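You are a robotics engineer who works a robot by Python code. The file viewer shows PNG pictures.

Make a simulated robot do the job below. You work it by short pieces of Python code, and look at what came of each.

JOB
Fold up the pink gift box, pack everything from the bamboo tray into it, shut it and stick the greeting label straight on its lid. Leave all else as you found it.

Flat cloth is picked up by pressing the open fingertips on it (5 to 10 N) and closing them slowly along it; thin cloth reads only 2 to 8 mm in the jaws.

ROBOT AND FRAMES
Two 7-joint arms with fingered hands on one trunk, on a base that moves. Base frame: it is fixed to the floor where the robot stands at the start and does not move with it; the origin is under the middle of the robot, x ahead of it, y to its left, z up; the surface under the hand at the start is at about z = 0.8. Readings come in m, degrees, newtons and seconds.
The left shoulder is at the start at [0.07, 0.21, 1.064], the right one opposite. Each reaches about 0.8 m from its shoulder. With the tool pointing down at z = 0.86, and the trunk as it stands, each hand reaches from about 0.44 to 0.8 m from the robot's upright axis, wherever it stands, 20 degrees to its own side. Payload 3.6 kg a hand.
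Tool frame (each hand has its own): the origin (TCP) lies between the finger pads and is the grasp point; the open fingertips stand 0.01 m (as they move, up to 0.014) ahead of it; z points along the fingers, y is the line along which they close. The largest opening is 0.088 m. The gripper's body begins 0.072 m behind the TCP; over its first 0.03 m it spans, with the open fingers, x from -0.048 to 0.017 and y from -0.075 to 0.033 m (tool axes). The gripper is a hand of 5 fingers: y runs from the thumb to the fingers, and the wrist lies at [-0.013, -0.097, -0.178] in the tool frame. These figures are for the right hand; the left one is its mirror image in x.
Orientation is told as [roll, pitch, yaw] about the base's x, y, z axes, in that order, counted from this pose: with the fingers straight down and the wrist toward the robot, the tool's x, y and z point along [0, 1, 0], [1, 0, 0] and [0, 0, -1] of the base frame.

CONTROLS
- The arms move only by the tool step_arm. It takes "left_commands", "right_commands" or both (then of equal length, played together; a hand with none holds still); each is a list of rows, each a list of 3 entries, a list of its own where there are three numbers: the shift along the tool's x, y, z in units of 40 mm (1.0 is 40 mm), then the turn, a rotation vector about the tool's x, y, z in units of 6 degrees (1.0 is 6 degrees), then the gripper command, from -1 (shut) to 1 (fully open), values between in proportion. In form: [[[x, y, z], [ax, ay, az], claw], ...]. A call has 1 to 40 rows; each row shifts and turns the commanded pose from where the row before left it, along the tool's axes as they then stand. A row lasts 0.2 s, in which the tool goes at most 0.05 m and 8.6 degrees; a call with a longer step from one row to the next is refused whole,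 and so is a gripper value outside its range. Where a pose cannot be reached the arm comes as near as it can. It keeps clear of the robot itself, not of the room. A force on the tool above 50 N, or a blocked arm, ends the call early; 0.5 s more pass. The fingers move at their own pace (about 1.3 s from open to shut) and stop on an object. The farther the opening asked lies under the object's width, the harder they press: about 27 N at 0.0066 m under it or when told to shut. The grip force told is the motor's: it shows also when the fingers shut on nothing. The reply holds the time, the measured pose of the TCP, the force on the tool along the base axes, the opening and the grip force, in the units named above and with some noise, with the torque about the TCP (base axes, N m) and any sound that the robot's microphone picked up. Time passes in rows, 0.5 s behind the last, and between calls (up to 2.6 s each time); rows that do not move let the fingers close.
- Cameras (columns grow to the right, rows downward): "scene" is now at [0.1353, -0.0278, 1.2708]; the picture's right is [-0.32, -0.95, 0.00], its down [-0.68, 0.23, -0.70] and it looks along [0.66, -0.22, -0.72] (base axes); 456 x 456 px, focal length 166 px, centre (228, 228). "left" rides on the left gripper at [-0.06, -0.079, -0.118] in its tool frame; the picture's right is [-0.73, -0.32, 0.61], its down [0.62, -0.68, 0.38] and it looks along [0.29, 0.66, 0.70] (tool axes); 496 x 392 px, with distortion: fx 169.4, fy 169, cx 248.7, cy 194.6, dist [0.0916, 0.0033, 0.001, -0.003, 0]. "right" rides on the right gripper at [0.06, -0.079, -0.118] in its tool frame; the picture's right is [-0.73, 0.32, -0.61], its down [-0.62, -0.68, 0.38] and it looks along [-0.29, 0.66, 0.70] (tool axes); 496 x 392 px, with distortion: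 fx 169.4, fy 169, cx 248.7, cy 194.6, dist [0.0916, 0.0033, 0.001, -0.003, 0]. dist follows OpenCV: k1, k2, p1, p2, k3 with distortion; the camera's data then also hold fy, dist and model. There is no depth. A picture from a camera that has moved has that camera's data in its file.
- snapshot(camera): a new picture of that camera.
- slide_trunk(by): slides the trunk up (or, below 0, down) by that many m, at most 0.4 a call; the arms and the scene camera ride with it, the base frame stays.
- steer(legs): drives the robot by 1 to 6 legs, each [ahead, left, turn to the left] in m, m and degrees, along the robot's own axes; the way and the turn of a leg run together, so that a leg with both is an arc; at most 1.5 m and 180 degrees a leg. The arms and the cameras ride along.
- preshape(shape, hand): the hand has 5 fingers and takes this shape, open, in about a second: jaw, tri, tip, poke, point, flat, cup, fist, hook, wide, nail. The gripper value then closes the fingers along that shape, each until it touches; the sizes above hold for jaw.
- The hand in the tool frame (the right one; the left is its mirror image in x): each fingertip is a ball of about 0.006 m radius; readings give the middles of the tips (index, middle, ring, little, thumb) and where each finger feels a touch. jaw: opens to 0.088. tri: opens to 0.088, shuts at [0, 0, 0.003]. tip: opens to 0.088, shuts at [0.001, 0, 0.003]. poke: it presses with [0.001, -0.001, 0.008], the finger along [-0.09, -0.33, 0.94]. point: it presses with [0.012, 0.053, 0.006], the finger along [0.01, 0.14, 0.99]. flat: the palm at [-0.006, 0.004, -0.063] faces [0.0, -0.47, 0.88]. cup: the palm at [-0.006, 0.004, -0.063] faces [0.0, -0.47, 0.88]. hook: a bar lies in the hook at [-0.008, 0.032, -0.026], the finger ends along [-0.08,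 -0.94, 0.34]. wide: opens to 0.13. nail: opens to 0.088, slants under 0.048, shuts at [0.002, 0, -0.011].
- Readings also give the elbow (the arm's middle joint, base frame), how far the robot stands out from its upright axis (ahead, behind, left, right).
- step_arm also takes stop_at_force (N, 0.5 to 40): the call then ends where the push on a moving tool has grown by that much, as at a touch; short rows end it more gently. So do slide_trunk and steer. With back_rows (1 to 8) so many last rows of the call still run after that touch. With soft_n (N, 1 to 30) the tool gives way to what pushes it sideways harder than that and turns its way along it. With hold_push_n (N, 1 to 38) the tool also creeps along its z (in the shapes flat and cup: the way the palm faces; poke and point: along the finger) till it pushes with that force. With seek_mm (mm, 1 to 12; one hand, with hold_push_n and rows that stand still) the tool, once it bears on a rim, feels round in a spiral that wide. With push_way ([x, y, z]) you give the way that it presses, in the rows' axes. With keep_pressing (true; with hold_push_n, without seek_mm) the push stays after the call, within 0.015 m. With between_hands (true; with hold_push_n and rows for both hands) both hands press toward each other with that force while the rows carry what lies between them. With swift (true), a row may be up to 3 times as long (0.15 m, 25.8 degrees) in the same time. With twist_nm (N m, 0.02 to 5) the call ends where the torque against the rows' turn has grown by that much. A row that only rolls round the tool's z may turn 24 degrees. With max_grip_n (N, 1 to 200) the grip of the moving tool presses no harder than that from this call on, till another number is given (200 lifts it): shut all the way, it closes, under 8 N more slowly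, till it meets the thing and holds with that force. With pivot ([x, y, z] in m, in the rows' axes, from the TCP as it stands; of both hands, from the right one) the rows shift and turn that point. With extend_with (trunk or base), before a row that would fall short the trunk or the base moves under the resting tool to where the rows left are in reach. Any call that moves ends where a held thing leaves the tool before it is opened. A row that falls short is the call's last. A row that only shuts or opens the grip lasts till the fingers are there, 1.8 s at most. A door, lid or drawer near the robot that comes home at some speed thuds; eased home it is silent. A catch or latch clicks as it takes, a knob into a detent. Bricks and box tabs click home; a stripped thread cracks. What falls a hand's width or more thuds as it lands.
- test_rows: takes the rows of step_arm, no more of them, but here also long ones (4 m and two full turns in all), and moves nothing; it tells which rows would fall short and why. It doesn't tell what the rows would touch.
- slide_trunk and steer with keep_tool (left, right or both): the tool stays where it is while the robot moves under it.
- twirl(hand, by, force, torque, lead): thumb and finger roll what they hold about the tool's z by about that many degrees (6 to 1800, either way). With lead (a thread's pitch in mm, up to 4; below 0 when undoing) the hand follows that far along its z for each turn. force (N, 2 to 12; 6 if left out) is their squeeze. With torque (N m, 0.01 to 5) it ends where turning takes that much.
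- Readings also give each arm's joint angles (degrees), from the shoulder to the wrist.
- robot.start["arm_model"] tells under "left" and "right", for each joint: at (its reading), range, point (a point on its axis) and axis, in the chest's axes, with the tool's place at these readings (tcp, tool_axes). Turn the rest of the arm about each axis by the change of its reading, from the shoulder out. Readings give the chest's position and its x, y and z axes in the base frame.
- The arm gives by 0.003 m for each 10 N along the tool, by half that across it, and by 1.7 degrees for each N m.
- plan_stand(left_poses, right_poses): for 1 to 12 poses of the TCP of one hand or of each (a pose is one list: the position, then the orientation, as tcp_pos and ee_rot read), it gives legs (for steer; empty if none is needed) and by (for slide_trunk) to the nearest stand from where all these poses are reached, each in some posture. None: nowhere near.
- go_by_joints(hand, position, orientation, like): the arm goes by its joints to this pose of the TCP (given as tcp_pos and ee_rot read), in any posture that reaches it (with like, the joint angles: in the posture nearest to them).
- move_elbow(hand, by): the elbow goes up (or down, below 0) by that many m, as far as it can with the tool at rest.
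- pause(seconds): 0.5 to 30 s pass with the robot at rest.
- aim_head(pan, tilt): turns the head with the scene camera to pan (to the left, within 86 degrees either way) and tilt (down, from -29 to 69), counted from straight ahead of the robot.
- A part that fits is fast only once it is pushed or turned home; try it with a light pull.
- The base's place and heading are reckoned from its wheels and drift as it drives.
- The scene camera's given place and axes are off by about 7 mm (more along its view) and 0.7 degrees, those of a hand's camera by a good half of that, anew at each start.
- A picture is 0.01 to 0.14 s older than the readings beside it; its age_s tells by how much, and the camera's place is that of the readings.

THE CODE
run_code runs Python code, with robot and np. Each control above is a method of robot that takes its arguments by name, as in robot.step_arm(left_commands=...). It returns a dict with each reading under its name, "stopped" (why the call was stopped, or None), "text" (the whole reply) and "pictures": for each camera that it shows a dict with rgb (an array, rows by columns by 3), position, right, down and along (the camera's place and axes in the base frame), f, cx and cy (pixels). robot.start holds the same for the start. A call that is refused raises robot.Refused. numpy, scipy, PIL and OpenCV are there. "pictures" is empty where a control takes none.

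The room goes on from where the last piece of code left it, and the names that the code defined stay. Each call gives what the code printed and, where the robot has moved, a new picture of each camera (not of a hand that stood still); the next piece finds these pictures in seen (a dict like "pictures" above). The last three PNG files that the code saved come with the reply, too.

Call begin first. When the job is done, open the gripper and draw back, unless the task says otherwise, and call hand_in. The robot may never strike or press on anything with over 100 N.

Request:
begin()

```text
The code runs in /workdir/runs/start0.
time: 0.0
left_tcp_pos: [0.5485, 0.1501, 1.0591]
left_ee_rot: [-0.1, 0.1, 0.0]
left_wrist_force: [-0.3, -0.1, -0.5]
left_moment: [-0.03, 0.02, 0.03]
left_finger_gap: 0.0877
left_grip_force: 0.1
left_shape: jaw
left_fingertips: [[-0.0051, 0.0494, 0.0021], [0.0081, 0.0499, 0.0031], [0.0226, 0.0501, -0.0003], [0.0362, 0.0474, -0.0159], [-0.0006, -0.049, 0.0008]]
left_joint angles: [118.4, 43.3, -94.9, 102.8, 81.3, -80.9, 60.5]
left_elbow: [0.2872, 0.4017, 1.1774]
right_tcp_pos: [0.5004, -0.2722, 1.0658]
right_ee_rot: [0.0, 0.1, 0.0]
right_wrist_force: [0.6, 1.2, -0.5]
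right_moment: [-0.02, -0.01, 0.01]
right_finger_gap: 0.0876
right_grip_force: 0.0
right_shape: jaw
right_fingertips: [[0.005, 0.0491, 0.0021], [-0.0092, 0.0498, 0.0025], [-0.0226, 0.0505, 0.0005], [-0.0357, 0.0482, -0.0163], [-0.0004, -0.0508, 0.0007]]
right_joint angles: [-15.8, 129.5, 30.3, 112.0, 103.0, -55.6, 45.2]
right_elbow: [0.1486, -0.4378, 1.2579]
trunk travel left (down, up): [-0.6, 0.34]
robot x, y, heading: [0.001, -0.0002, -0.1]
stands out: [0.612, 0.267, 0.465, 0.517]
chest position: [0.0025, -0.0005, 1.065]
chest axes: [[1.0, 0.0, -0.0025], [0.0, 1.0, 0.0003], [0.0025, -0.0003, 1.0]]
head pan, tilt: [-18.4, 45.6]
at 0 s; pictures: scene, right, left
```

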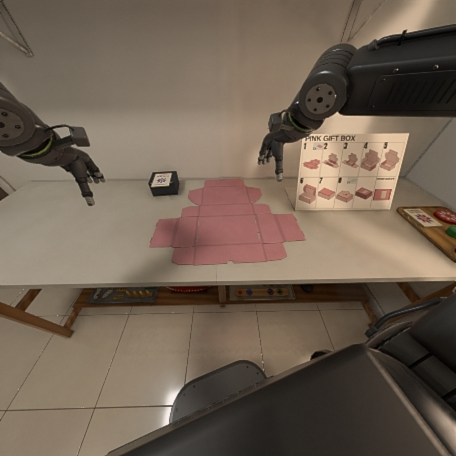

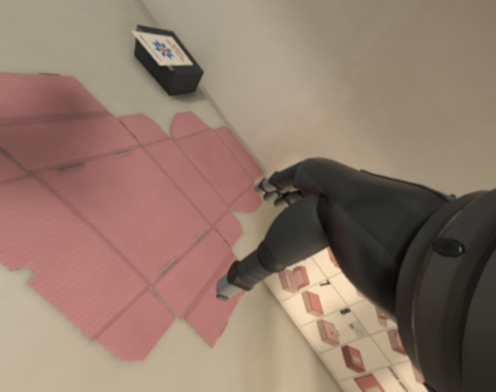

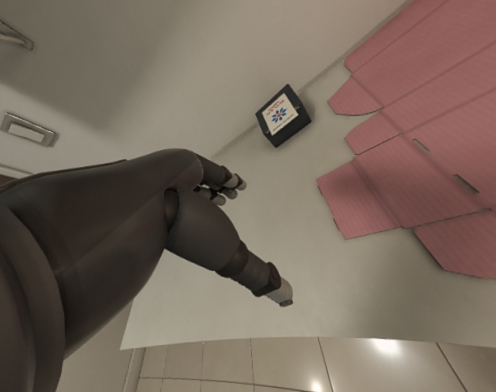

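```python
from PIL import Image
import cv2, time
print(robot.start.keys())
print({k:(v if k!='rgb' else v.shape) for k,v in robot.start['pictures']['scene'].items()})
print({k:(v if k!='rgb' else v.shape) for k,v in robot.start['pictures']['right'].items()})
print(robot.start['arm_model'])
def save(pic,name,box=None,s=3):
    im=Image.fromarray(pic['rgb'] if isinstance(pic,dict) else pic)
    if box: im=im.crop(box)
    im=im.resize((int(im.width*s),int(im.height*s)),Image.LANCZOS); im.save(name)
P=robot.start['pictures']
save(P['scene'],'a.png',(290,120,456,270),7)
save(P['scene'],'b.png',(130,150,320,280),6)
print([m for m in dir(robot) if not m.startswith('_')])
```

```text
dict_keys(['stopped', 'text', 'time', 'left_tcp_pos', 'left_ee_rot', 'left_wrist_force', 'left_moment', 'left_finger_gap', 'left_grip_force', 'left_shape', 'left_fingertips', 'left_joint angles', 'left_elbow', 'right_tcp_pos', 'right_ee_rot', 'right_wrist_force', 'right_moment', 'right_finger_gap', 'right_grip_force', 'right_shape', 'right_fingertips', 'right_joint angles', 'right_elbow', 'trunk travel left (down, up)', 'robot x, y, heading', 'stands out', 'chest position', 'chest axes', 'head pan, tilt', 'pictures', 'arm_model'])
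{'position': array([ 0.1353, -0.0278,  1.2708]), 'right': array([-3.161e-01, -9.487e-01,  5.000e-04]), 'down': array([-0.6802,  0.2262, -0.6973]), 'along': array([ 0.6614, -0.2207, -0.7168]), 'f': 166.2, 'cx': 228.0, 'cy': 228.0, 'age_s': 0.043, 'rgb': (456, 456, 3)}
{'position': array([ 0.4201, -0.2122,  1.1833]), 'right': array([ 0.3249, -0.7258,  0.6063]), 'down': array([-0.681 , -0.6245, -0.3826]), 'along': array([ 0.6564, -0.2885, -0.6971]), 'f': 169.4, 'cx': 248.7, 'cy': 194.6, 'fy': 169.0, 'dist': array([ 0.0916,  0.0033,  0.001 , -0.003 ,  0.    ]), 'model': 'radial', 'age_s': 0.046, 'rgb': (392, 496, 3)}
{'left': {'at': [118.41, 43.28, -94.9, 102.81, 81.33, -80.92, 60.54], 'range': [[-66.0, 170.0], [-23.0, 147.0], [-147.0, 147.0], [2.0, 144.0], [-164.0, 164.0], [-81.0, 81.0], [-172.0, 172.0]], 'point': [[0.0673, 0.1427, 0.0003], [0.0673, 0.2107, 0.0002], [0.1261, 0.2738, 0.0322], [0.2821, 0.3999, 0.1142], [0.3494, 0.3346, 0.1414], [0.4451, 0.1645, 0.1748], [0.4784, 0.1645, 0.131]], 'axis': [[0.0, -1.0, 0.0003], [-0.478, 0.0003, 0.8784], [-0.6395, -0.6857, -0.3477], [0.4248, 0.0619, -0.9032], [-0.4831, 0.8592, -0.1684], [-0.6929, -0.4927, -0.5265], [-0.6049, -0.0003, 0.7963]], 'slides': [False, False, False, False, False, False, False], 'tcp': [0.5427, 0.1519, -0.0027], 'tool_axes': [[-0.0011, 1.0, -0.0004], [1.0, 0.0011, 0.0038], [0.0038, -0.0004, -1.0]]}, 'right': {'at': [-15.8, 129.49, 30.28, 111.99, 103.03, -55.62, 45.23], 'range': [[-66.0, 170.0], [-23.0, 147.0], [-147.0, 147.0], [2.0, 144.0], [-164.0, 164.0], [-81.0, 81.0], [-172.0, 172.0]], 'point': [[0.0673, -0.142, 0.0004], [0.0673, -0.2099, 0.0004], [0.0831, -0.2809, 0.0568], [0.1472, -0.4373, 0.1924], [0.237, -0.4, 0.2014], [0.3962, -0.2838, 0.1819], [0.4295, -0.2838, 0.1381]], 'axis': [[0.0, -1.0, 0.0003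], [-0.9629, 0.0001, 0.2699], [0.1716, -0.7715, 0.6126], [-0.3057, 0.5494, 0.7776], [0.8041, 0.5863, -0.0981], [0.5657, -0.7038, 0.4297], [0.605, 0.0, -0.7963]], 'slides': [False, False, False, False, False, False, False], 'tcp': [0.4938, -0.2713, 0.0045], 'tool_axes': [[-0.0005, 1.0, -0.0004], [1.0, 0.0005, 0.0039], [0.0039, -0.0004, -1.0]]}}
['Refused', 'start']
at 0 s; pictures: a.png, b.png
```

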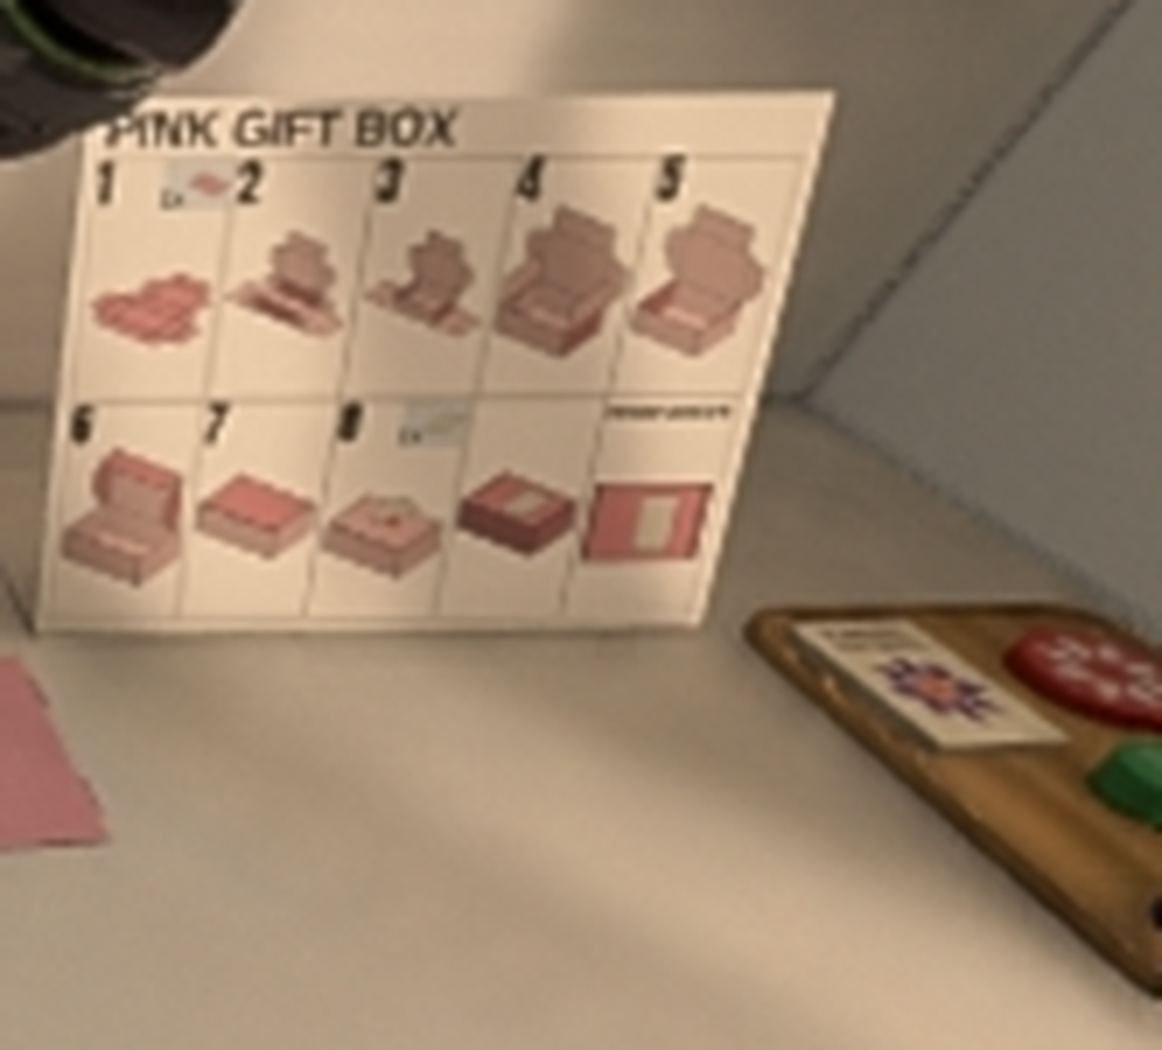

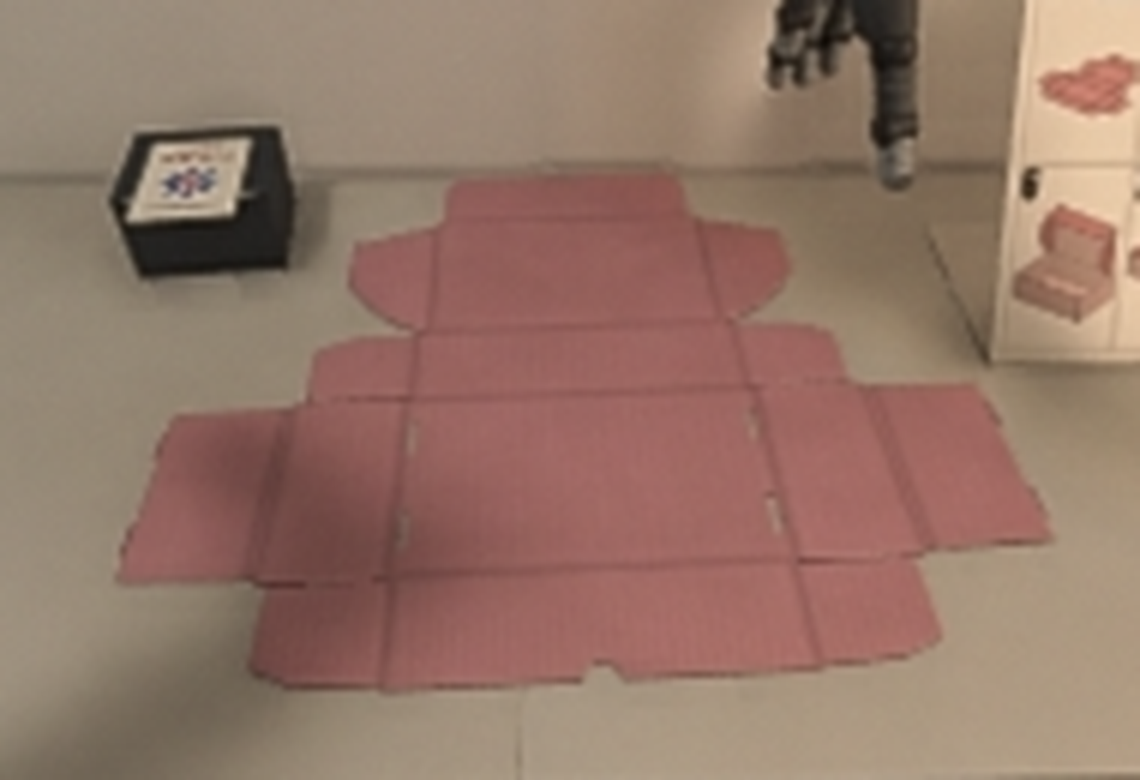

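```python
src = r'''
import numpy as np, cv2, time
from PIL import Image, ImageDraw
from scipy.spatial.transform import Rotation as Rot, Slerp
R0=np.array([[0,1,0],[1,0,0],[0,0,-1.]]).T
def rpy2R(e): return Rot.from_euler('xyz',e,degrees=True).as_matrix()@R0
def R2rpy(R): return Rot.from_matrix(R@R0.T).as_euler('xyz',degrees=True)
def save(pic,name,box=None,s=3):
    im=Image.fromarray(pic['rgb'] if isinstance(pic,dict) else pic)
    if box: im=im.crop(box)
    im=im.resize((int(im.width*s),int(im.height*s)),Image.LANCZOS); im.save(name)
def proj(c,X):
    X=np.asarray(X,float); d=X-c['position']
    z=d@c['along']; x=(d@c['right'])/z; y=(d@c['down'])/z
    if 'dist' in c:
        k1,k2,p1,p2,k3=c['dist']; r2=x*x+y*y; k=1+k1*r2+k2*r2*r2+k3*r2**3
        x,y=x*k+2*p1*x*y+p2*(r2+2*x*x), y*k+p1*(r2+2*y*y)+2*p2*x*y
    u=c['f']*x+c['cx']; v=c.get('fy',c['f'])*y+c['cy']
    u=np.where(z>0.005,u,-1e4); v=np.where(z>0.005,v,-1e4)
    return np.stack([u,v],-1)
def ray(c,uv):
    u,v=uv; x=(u-c['cx'])/c['f']; y=(v-c['cy'])/c.get('fy',c['f'])
    if 'dist' in c:
        k1,k2,p1,p2,k3=c['dist']; x0,y0=x,y
        for i in range(60):
            r2=x*x+y*y; k=1+k1*r2+k2*r2*r2+k3*r2**3
            x,y=(x0-(2*p1*x*y+p2*(r2+2*x*x)))/k,(y0-(p1*(r2+2*y*y)+2*p2*x*y))/k
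    d=c['along']+x*c['right']+y*c['down']; return d/np.linalg.norm(d)
def onz(c,uv,z):
    d=ray(c,uv); return c['position']+d*(z-c['position'][2])/d[2]
def tri(obs):
    A=np.zeros((3,3)); b=np.zeros(3)
    for c,uv in obs:
        d=ray(c,uv); M=np.eye(3)-np.outer(d,d); A+=M; b+=M@c['position']
    X=np.linalg.solve(A,b); return X,[np.round(proj(c,X)-uv,1) for c,uv in obs]
def plane_view(c,O,U,V,W,H,res):
    # image col along U, row along V from O
    jj,ii=np.meshgrid(np.arange(int(W/res)),np.arange(int(H/res)))
    X=np.asarray(O)+(jj[...,None]+.0)*res*np.asarray(U)+(ii[...,None]+.0)*res*np.asarray(V)
    uv=proj(c,X).astype(np.float32)
    return cv2.remap(c['rgb'],uv[...,0]-0.5,uv[...,1]-0.5,cv2.INTER_CUBIC)
def top(c,name,z,x0,x1,y0,y1,res=0.001,grid=0.05):
    im=plane_view(c,[x1,y1,z],[0,-1,0],[-1,0,0],y1-y0,x1-x0,res)
    im=Image.fromarray(im); d=ImageDraw.Draw(im,'RGBA')
    if grid:
        for x in np.arange(np.ceil(x0/grid)*grid,x1,grid):
            r=(x1-x)/res; d.line([0,r,im.width,r],fill=(0,255,255,60)); d.text((2,r),'%.2f'%x,fill=(255,255,0))
        for y in np.arange(np.ceil(y0/grid)*grid,y1,grid):
            r=(y1-y)/res; d.line([r,0,r,im.height],fill=(0,255,255,60)); d.text((r,2),'%.2f'%y,fill=(255,255,0))
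    if name: im.save(name)
    return im
'''
open('lib.py','w').write(src); exec(src)
top(P['scene'],'a.png',0.8,0.2,1.0,-0.9,0.4,0.001)
top(P['right'],'b.png',0.8,0.3,0.95,-0.5,0.25,0.0007)
top(P['left'],'c.png',0.8,0.3,0.95,-0.5,0.25,0.0007)
```

```text
at 0 s; pictures: a.png, b.png, c.png
```

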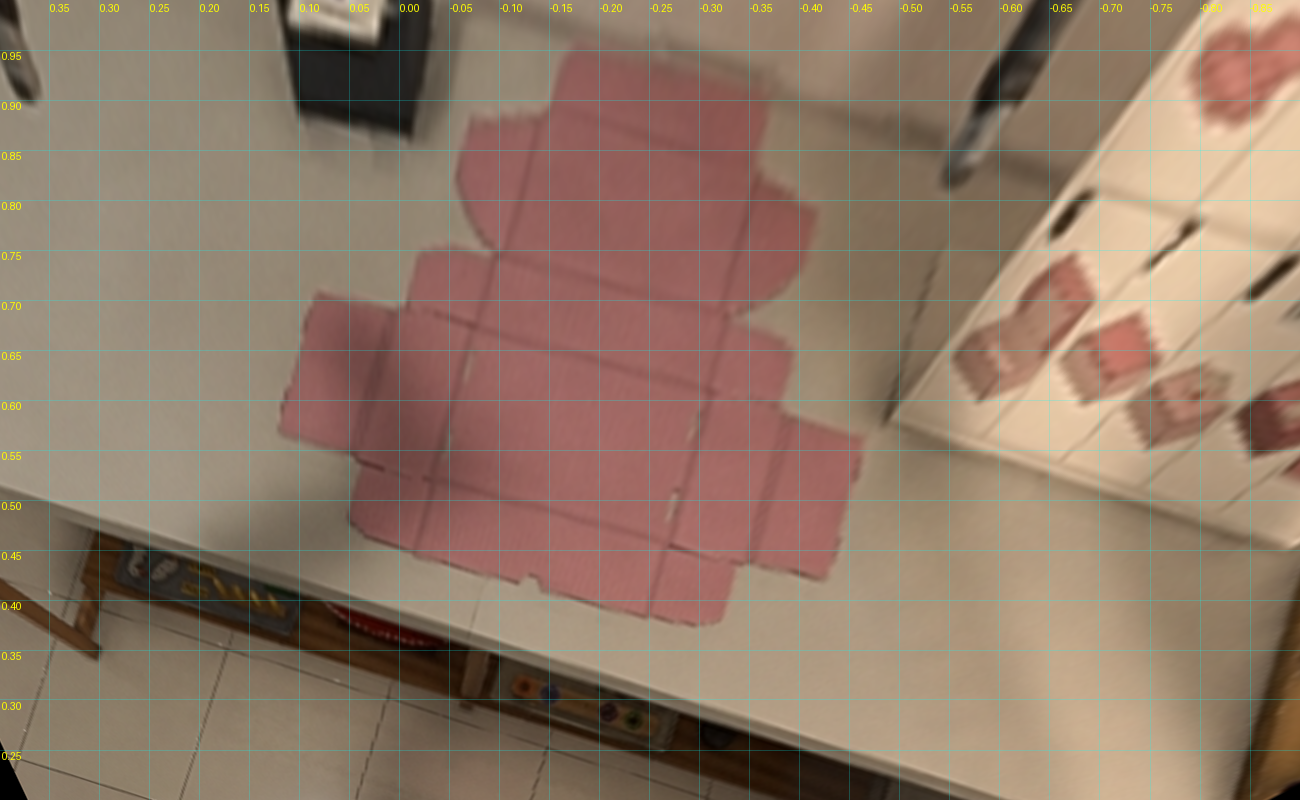

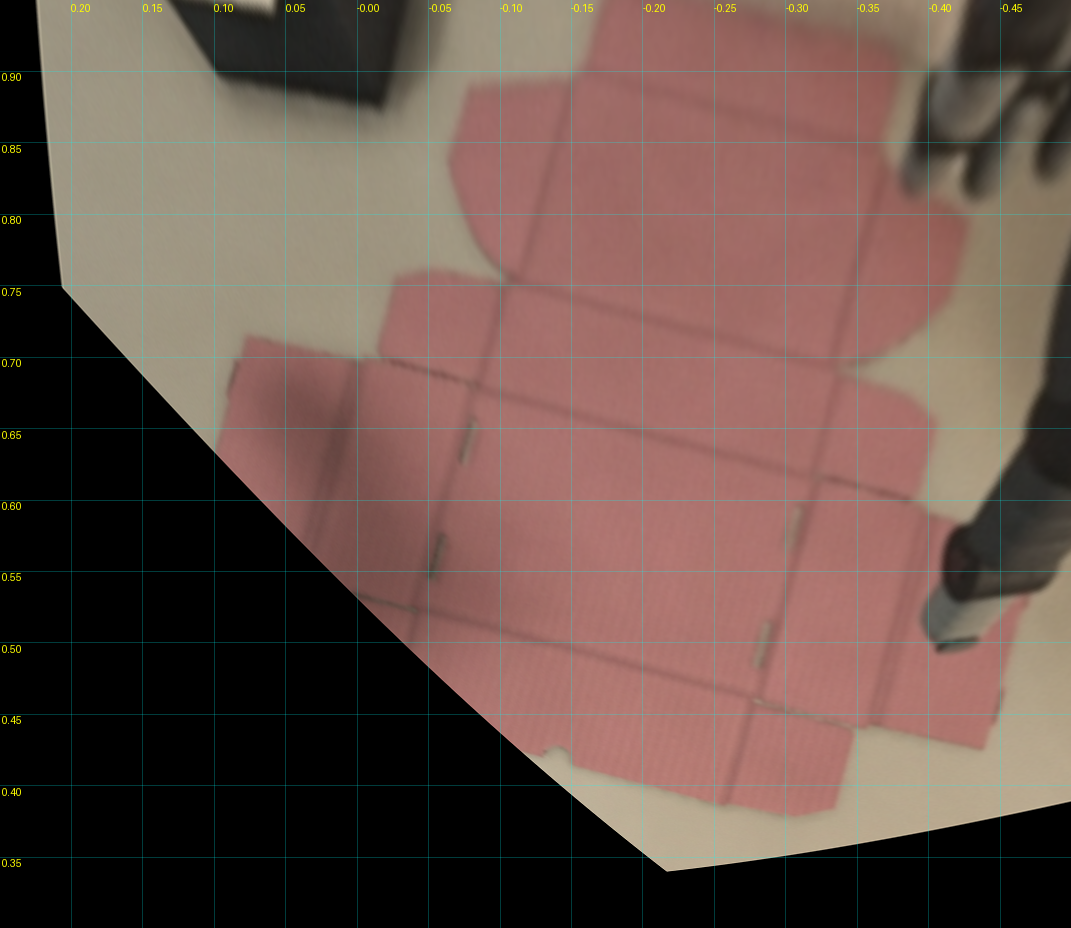

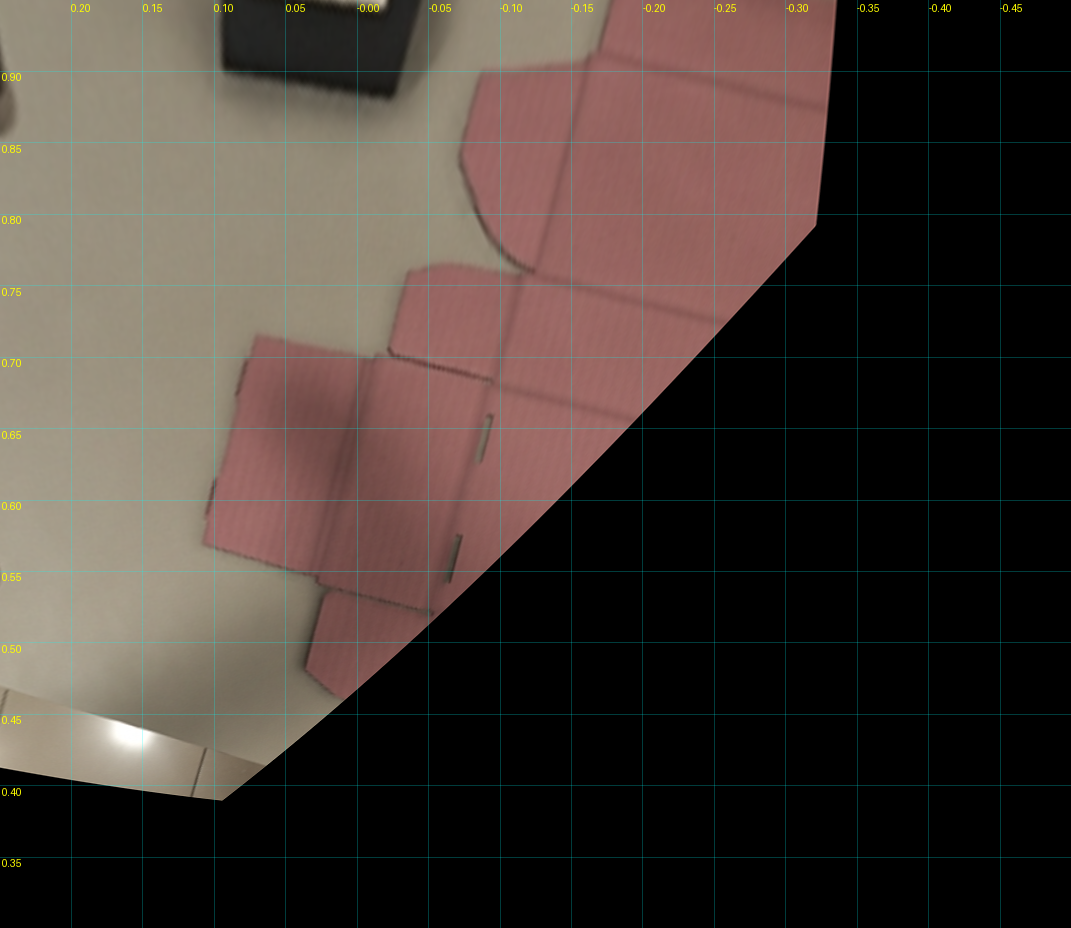

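```python
r=robot.aim_head(pan=-60,tilt=35)
print(r['text'])
c=r['pictures']['scene']; save(c,'a.png',None,2.5); 
scn_tray=c
```

```text
time: 1.5
left_tcp_pos: [0.5485, 0.1499, 1.059]
left_ee_rot: [-0.1, 0.1, 0.0]
left_wrist_force: [0.8, 0.2, -0.6]
left_moment: [-0.03, 0.02, -0.01]
left_finger_gap: 0.0877
left_grip_force: 0.0
left_shape: jaw
left_fingertips: [[-0.0051, 0.0494, 0.0021], [0.0081, 0.0499, 0.0031], [0.0226, 0.0501, -0.0003], [0.0362, 0.0474, -0.0159], [-0.0006, -0.049, 0.0008]]
left_joint angles: [118.4, 43.2, -94.9, 102.8, 81.4, -81.0, 60.5]
left_elbow: [0.2872, 0.4017, 1.1774]
right_tcp_pos: [0.5007, -0.2723, 1.0661]
right_ee_rot: [0.0, 0.1, 0.0]
right_wrist_force: [-0.3, -0.6, 0.2]
right_moment: [-0.02, 0.02, 0.0]
right_finger_gap: 0.0876
right_grip_force: 0.1
right_shape: jaw
right_fingertips: [[0.005, 0.0491, 0.0021], [-0.0092, 0.0498, 0.0025], [-0.0226, 0.0505, 0.0005], [-0.0357, 0.0482, -0.0163], [-0.0004, -0.0508, 0.0007]]
right_joint angles: [-15.9, 129.5, 30.3, 111.8, 103.2, -55.7, 45.1]
right_elbow: [0.1518, -0.4382, 1.256]
trunk travel left (down, up): [-0.6, 0.34]
robot x, y, heading: [0.001, -0.0002, -0.1]
stands out: [0.612, 0.267, 0.465, 0.517]
chest position: [0.0025, -0.0005, 1.065]
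chest axes: [[1.0, 0.0, -0.0025], [0.0, 1.0, 0.0004], [0.0025, -0.0004, 1.0]]
head pan, tilt: [-59.9, 34.9]
Traceback (most recent call last):
  File "code3", line 4, in <module>
    c=r['pictures']['scene']; save(c,'a.png',None,2.5);
      ~~~~~~~~~~~~~^^^^^^^^^
KeyError: 'scene'
at 1 s; pictures: scene
```

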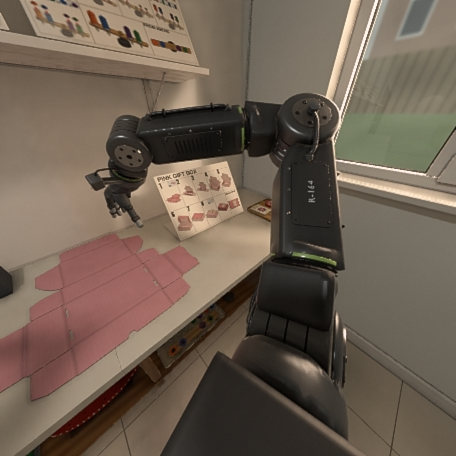

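```python
src2 = r'''
S={}   # last readings
GR={'left':1.0,'right':1.0}
LOG=[]
def upd(r):
    S.update({k:v for k,v in r.items() if k!='pictures'}); LOG.append({k:v for k,v in r.items() if k not in('pictures','arm_model')}); return r
def pos(h): return np.array(S[h+'_tcp_pos'],float)
def rot(h): return rpy2R(S[h+'_ee_rot'])
def tips(h): return pos(h)+np.array(S[h+'_fingertips'])@rot(h).T
def extra(r):
    std=('time','left_tcp','left_ee','left_wr','left_mom','left_finger','left_grip','left_shape','left_joint','left_elbow','right_tcp','right_ee','right_wr','right_mom','right_finger','right_grip','right_shape','right_joint','right_elbow','trunk travel','robot x','stands out','chest','head pan')
    return [l for l in r['text'].split('\n') if not l.startswith(std)]
def brief(r,hs=('left','right')):
    for h in hs:
        print(h[0].upper(),'p',np.round(S[h+'_tcp_pos'],4).tolist(),'r',S[h+'_ee_rot'],'F',S[h+'_wrist_force'],'gap',S[h+'_finger_gap'],'gf',S[h+'_grip_force'],'q',S[h+'_joint angles'])
    e=extra(r)
    if e or r.get('stopped'): print('   >>',r.get('stopped'),e)
def interp(p0,Ra,p1,Rb,step=0.02,ang=6.0,n=None):
    a=np.degrees(np.linalg.norm(Rot.from_matrix(Ra.T@Rb).as_rotvec()))
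    if n is None: n=max(1,int(np.ceil(max(np.linalg.norm(p1-p0)/step,a/ang)-1e-6)))
    rv=Rot.from_matrix(Ra.T@Rb).as_rotvec()
    return [(p0+(p1-p0)*i/n, Ra@Rot.from_rotvec(rv*i/n).as_matrix()) for i in range(1,n+1)]
def torows(p,R,poses,g):
    rows=[]
    gs=g if hasattr(g,'__len__') else [g]*len(poses)
    for (q,Q),gg in zip(poses,gs):
        rows.append([(R.T@(q-p)/0.04).tolist(),(np.degrees(Rot.from_matrix(R.T@Q).as_rotvec())/6).tolist(),float(gg)]); p,R=q,Q
    return rows
def snap(cam):
    r=robot.snapshot(camera=cam); upd(r); return r['pictures'][cam]
def asR(o):
    o=np.asarray(o,float); return o if o.shape==(3,3) else rpy2R(o)
def path(h,wps,step=0.025,ang=6.0):
    p,R=pos(h),rot(h); out=[]
    for w in wps:
        q=p if w[0] is None else np.asarray(w[0],float); Q=R if w[1] is None else asR(w[1])
        out+=interp(p,R,q,Q,step,ang); p,R=q,Q
    return out
def run(h,poses,g=None,quiet=False,**kw):
    if g is None: g=GR[h]
    rows=torows(pos(h),rot(h),poses,g); GR[h]=rows[-1][2]
    for i in range(0,len(rows),40):
        r=upd(robot.step_arm(**{h+'_commands':rows[i:i+40]},**kw))
        if r.get('stopped'): break
    if not quiet: brief(r,(h,))
    return r
def move(h,p=None,o=None,g=None,step=0.025,ang=6.0,quiet=False,**kw):
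    return run(h,path(h,[(p,o)],step,ang),g,quiet,**kw)
def test(h,wps):
    rows=torows(pos(h),rot(h),path(h,wps,0.1,20),GR[h])
    r=robot.test_rows(**{h+'_commands':rows}); return r
def grip(h,g,n=1,quiet=False,**kw):
    GR[h]=g; r=upd(robot.step_arm(**{h+'_commands':[[[0,0,0],[0,0,0],g]]*n},**kw))
    if not quiet: brief(r,(h,))
    return r
'''
open('lib2.py','w').write(src2); exec(src2); upd(r)
def ncc_h(ca,cb,x0,x1,y0,y1):
    out=[]
    for z in np.arange(0.79,0.85,0.002):
        a=np.array(top(ca,None,z,x0,x1,y0,y1,0.001,0)).astype(float); b=np.array(top(cb,None,z,x0,x1,y0,y1,0.001,0)).astype(float)
        a=cv2.GaussianBlur(a[...,0]-a[...,1],(0,0),2); b=cv2.GaussianBlur(b[...,0]-b[...,1],(0,0),2)
        out.append((round(np.corrcoef(a.ravel(),b.ravel())[0,1],4),round(z,3)))
    return sorted(out)[-3:]
print(ncc_h(P['left'],P['right'],0.64,0.85,-0.12,0.09), ncc_h(P['left'],P['scene'],0.55,0.85,-0.05,0.12), ncc_h(P['right'],P['scene'],0.64,0.85,-0.12,0.09))
c=P['scene']
for uv in [(296,209),(391,209),(409,133),(396,208),(456,262),(441,207)]: print(uv,onz(c,uv,0.815),ray(c,uv))
r=robot.test_rows(right_commands=[[[0,1,0],[0,0,0],1]]); print(r)
```

```text
[(np.float64(0.9787), np.float64(0.808)), (np.float64(0.9807), np.float64(0.812)), (np.float64(0.9817), np.float64(0.81))] [(np.float64(0.9056), np.float64(0.82)), (np.float64(0.9058), np.float64(0.816)), (np.float64(0.906), np.float64(0.818))] [(np.float64(0.97), np.float64(0.794)), (np.float64(0.9769), np.float64(0.792)), (np.float64(0.9826), np.float64(0.79))]
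(296, 209) [ 0.57174065 -0.482051    0.815     ] [ 0.56130512 -0.58421097 -0.58620313]
(391, 209) [ 0.44256804 -0.8705243   0.815     ] [ 0.30538783 -0.83756755 -0.4530109 ]
(409, 133) [ 1.14819179 -2.01236055  0.815     ] [ 0.44537524 -0.87262444 -0.20041828]
(396, 208) [ 0.44070956 -0.89768765  0.815     ] [ 0.29695768 -0.84581446 -0.44318623]
(456, 262) [ 0.18233128 -0.81114943  0.815     ] [ 0.05182366 -0.86317104 -0.50224503]
(441, 207) [ 0.38367255 -1.09109229  0.815     ] [ 0.20991064 -0.89863539 -0.38521676]
{'stopped': None, 'text': 'every row is in reach\nright fingertips at the last pose, as now bent (base frame): [[0.587, -0.267, 1.064], [0.588, -0.281, 1.063], [0.588, -0.295, 1.066], [0.586, -0.308, 1.082], [0.488, -0.272, 1.065]]', 'every row is in reach': '', 'right fingertips at the last pose, as now bent (base frame)': [[0.587, -0.267, 1.064], [0.588, -0.281, 1.063], [0.588, -0.295, 1.066], [0.586, -0.308, 1.082], [0.488, -0.272, 1.065]], 'pictures': {}}
at 1 s; pictures: scene
```

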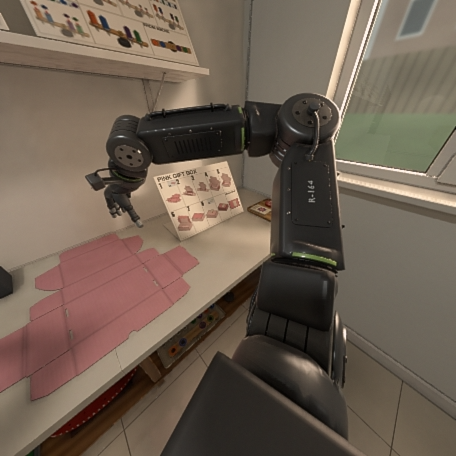

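```python
r=upd(robot.aim_head(pan=-30,tilt=45))
w=[([0.42,-0.35,1.03],[0,-20,-5]),([0.37,-0.62,0.93],[0,-25,0])]
print(test('right',w)['text'])
r=run('right',path('right',w))
c=snap('right'); save(c,'a.png',None,2.5)
```

```text
every row is in reach
right fingertips at the last pose, as now bent (base frame): [[0.413, -0.614, 0.949], [0.414, -0.628, 0.948], [0.413, -0.642, 0.951], [0.404, -0.655, 0.965], [0.323, -0.619, 0.908]]
R p [0.3667, -0.6196, 0.9287] r [0.2, -25.0, 0.2] F [-0.8, -0.7, -0.1] gap 0.0876 gf 0.0 q [89.3, 119.1, -92.4, 96.1, 129.5, -33.4, -45.7]
   >> None ["right joints allow a turn about the tool's z of: [20.0, -60.0]"]
at 7 s; pictures: scene, right, a.png
```

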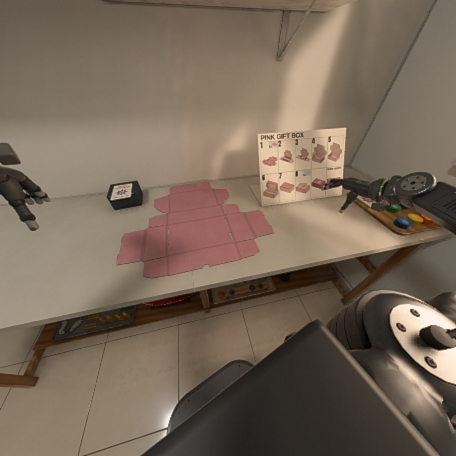

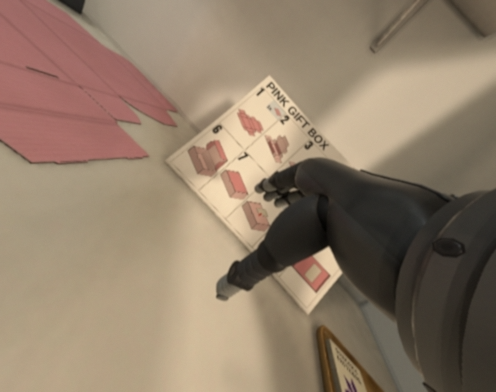

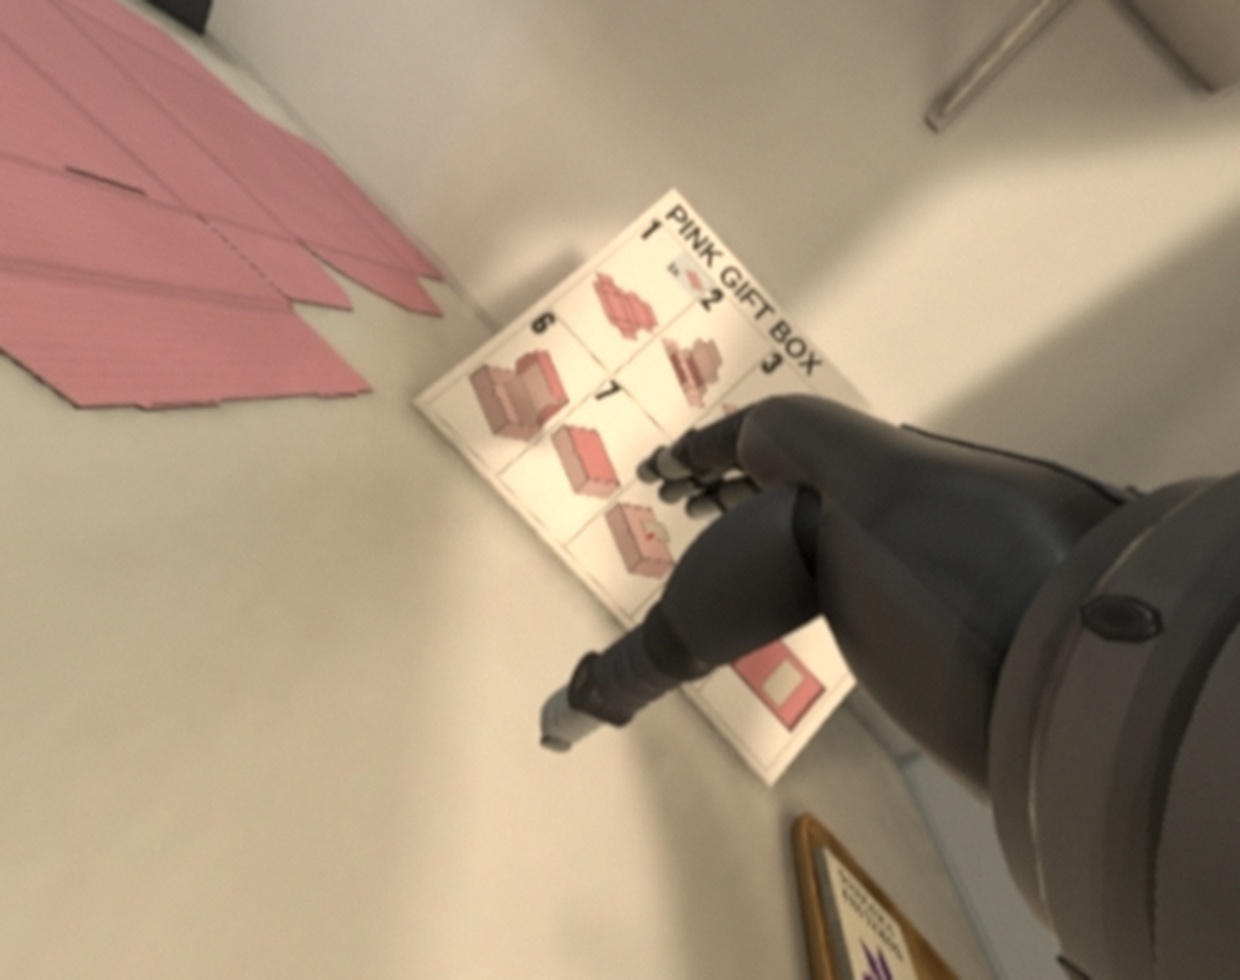

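```python
cs=seen['scene']; cr=seen['right']; c0=P['scene']
BL,e=tri([(c0,(295.5,210)),(cs,(262.5,206)),(cr,(166,160))]); print(BL,e)
BR,e=tri([(c0,(391,209.5)),(cr,(308,314))]); print(BR,e)
TL,e=tri([(cs,(257.5,133)),(cr,(269.5,75))]); print(TL,e)
TR,e=tri([(cs,(347.5,127.5)),(c0,(409,133))]); print(TR,e)
w=[([0.40,-0.66,0.97],[0,-20,-20]),([0.40,-0.72,0.93],[0,-15,-45])]
print(test('right',w)['text'])
```

```text
[ 0.58288259 -0.49243283  0.80239865] [array([ 0.2, -0.8]), array([-0. , -0.8]), array([-3.4,  1.7])]
[ 0.43913444 -0.86494113  0.8208485 ] [array([ 0.8, -0.8]), array([-2.1,  0.7])]
[ 0.73110005 -0.53746662  1.0652699 ] [array([ 0.5, -0.9]), array([-1.6,  0.7])]
[ 0.7557167  -1.24455336  0.99025047] [array([-0. , -0.2]), array([-0. ,  0.3])]
every row is in reach
right fingertips at the last pose, as now bent (base frame): [[0.438, -0.75, 0.943], [0.429, -0.761, 0.942], [0.419, -0.77, 0.945], [0.405, -0.775, 0.96], [0.367, -0.686, 0.917]]
at 7 s; pictures: scene
```

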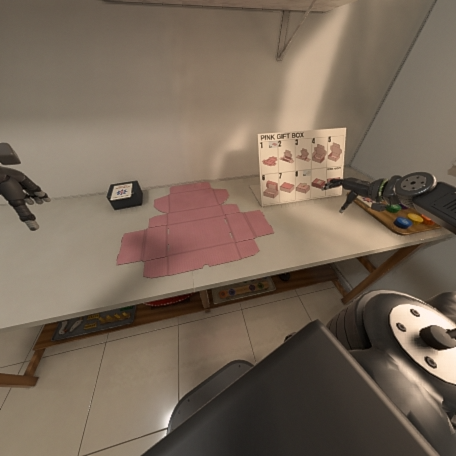

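```python
w=[([0.42,-0.66,0.97],[0,-20,-20]),([0.45,-0.74,0.96],[0,-10,-45])]
print(test('right',w)['text'])
r=run('right',path('right',w))
c=snap('right')
BL=np.array([0.583,-0.492,0.803]); U=np.array([-0.32,-0.947,0]); U/=np.linalg.norm(U); V=BL-TL; V-=U*(V@U); print(np.linalg.norm(V)); V/=np.linalg.norm(V)
def cardview(c,name):
    im=plane_view(c,BL-V*0.31-U*0.02,U,V,0.47,0.33,0.00035); Image.fromarray(im).save(name)
cardview(c,'a.png')
```

```text
every row is in reach
right fingertips at the last pose, as now bent (base frame): [[0.489, -0.771, 0.969], [0.48, -0.782, 0.968], [0.469, -0.791, 0.971], [0.457, -0.797, 0.986], [0.416, -0.705, 0.952]]
R p [0.4518, -0.7391, 0.9615] r [0.2, -9.9, -45.3] F [-0.4, 0.2, -0.6] gap 0.0876 gf 0.0 q [52.6, 89.5, -40.5, 66.4, 66.3, -57.2, 25.5]
   >> None ["right joints allow a turn about the tool's z of: [40.0, -50.0]"]
0.30457762950922157
at 10 s; pictures: scene, right, a.png
```

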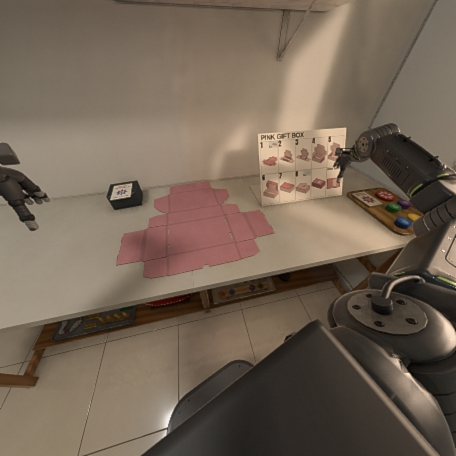

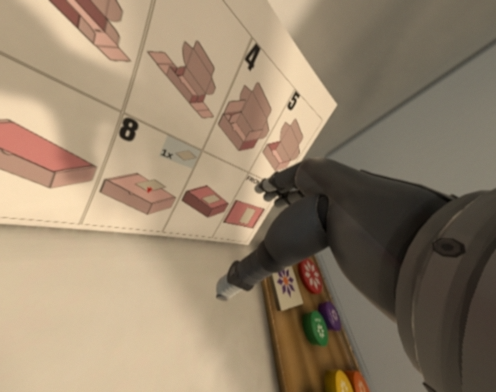

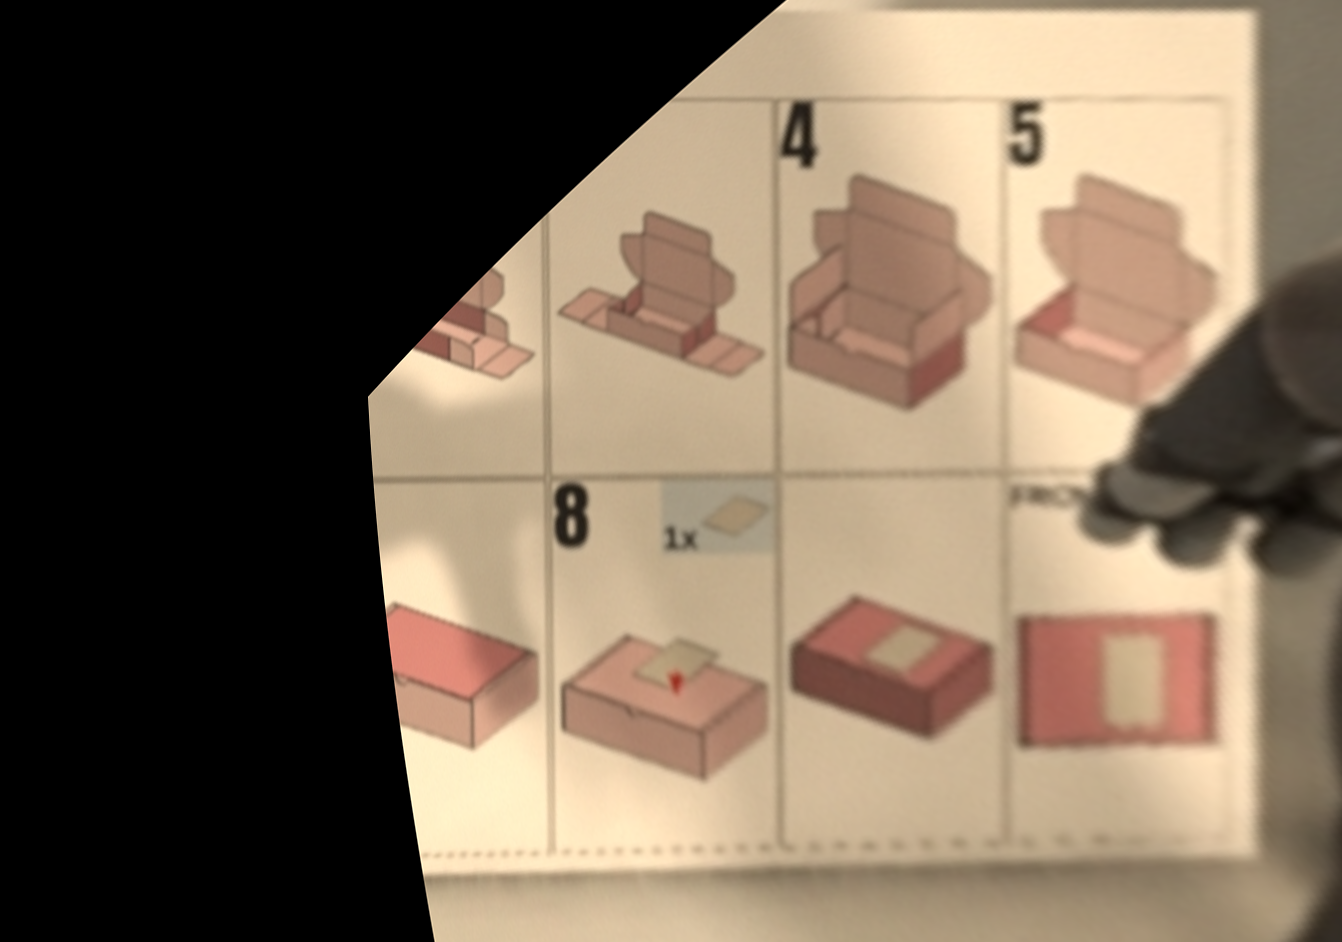

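```python
r=move('right',[0.42,-0.76,0.92],[0,-10,-50])
c=snap('right'); cardview(c,'a.png'); ctray1=c
r=run('right',path('right',[([0.44,-0.66,0.97],[0,-12,-35]),([0.47,-0.58,0.97],[0,-12,-30])]))
c=snap('right'); cardview(c,'b.png')
cs=snap('scene'); save(cs,'c.png',(330,165,456,250),8)
```

```text
R p [0.4214, -0.7607, 0.92] r [0.0, -10.2, -50.1] F [-0.8, 0.3, 0.8] gap 0.0876 gf 0.2 q [45.6, 95.8, -49.0, 68.7, 70.1, -46.6, 34.7]
   >> None ["right joints allow a turn about the tool's z of: [40.0, -50.0]"]
R p [0.4691, -0.58, 0.9708] r [-0.6, -12.1, -29.9] F [-0.1, -0.3, -0.1] gap 0.0876 gf 0.0 q [46.7, 101.7, -43.2, 102.3, 66.2, -53.3, 44.4]
   >> None ["right joints allow a turn about the tool's z of: [30.0, -70.0]"]
at 13 s; pictures: scene, right, a.png, b.png, c.png
```

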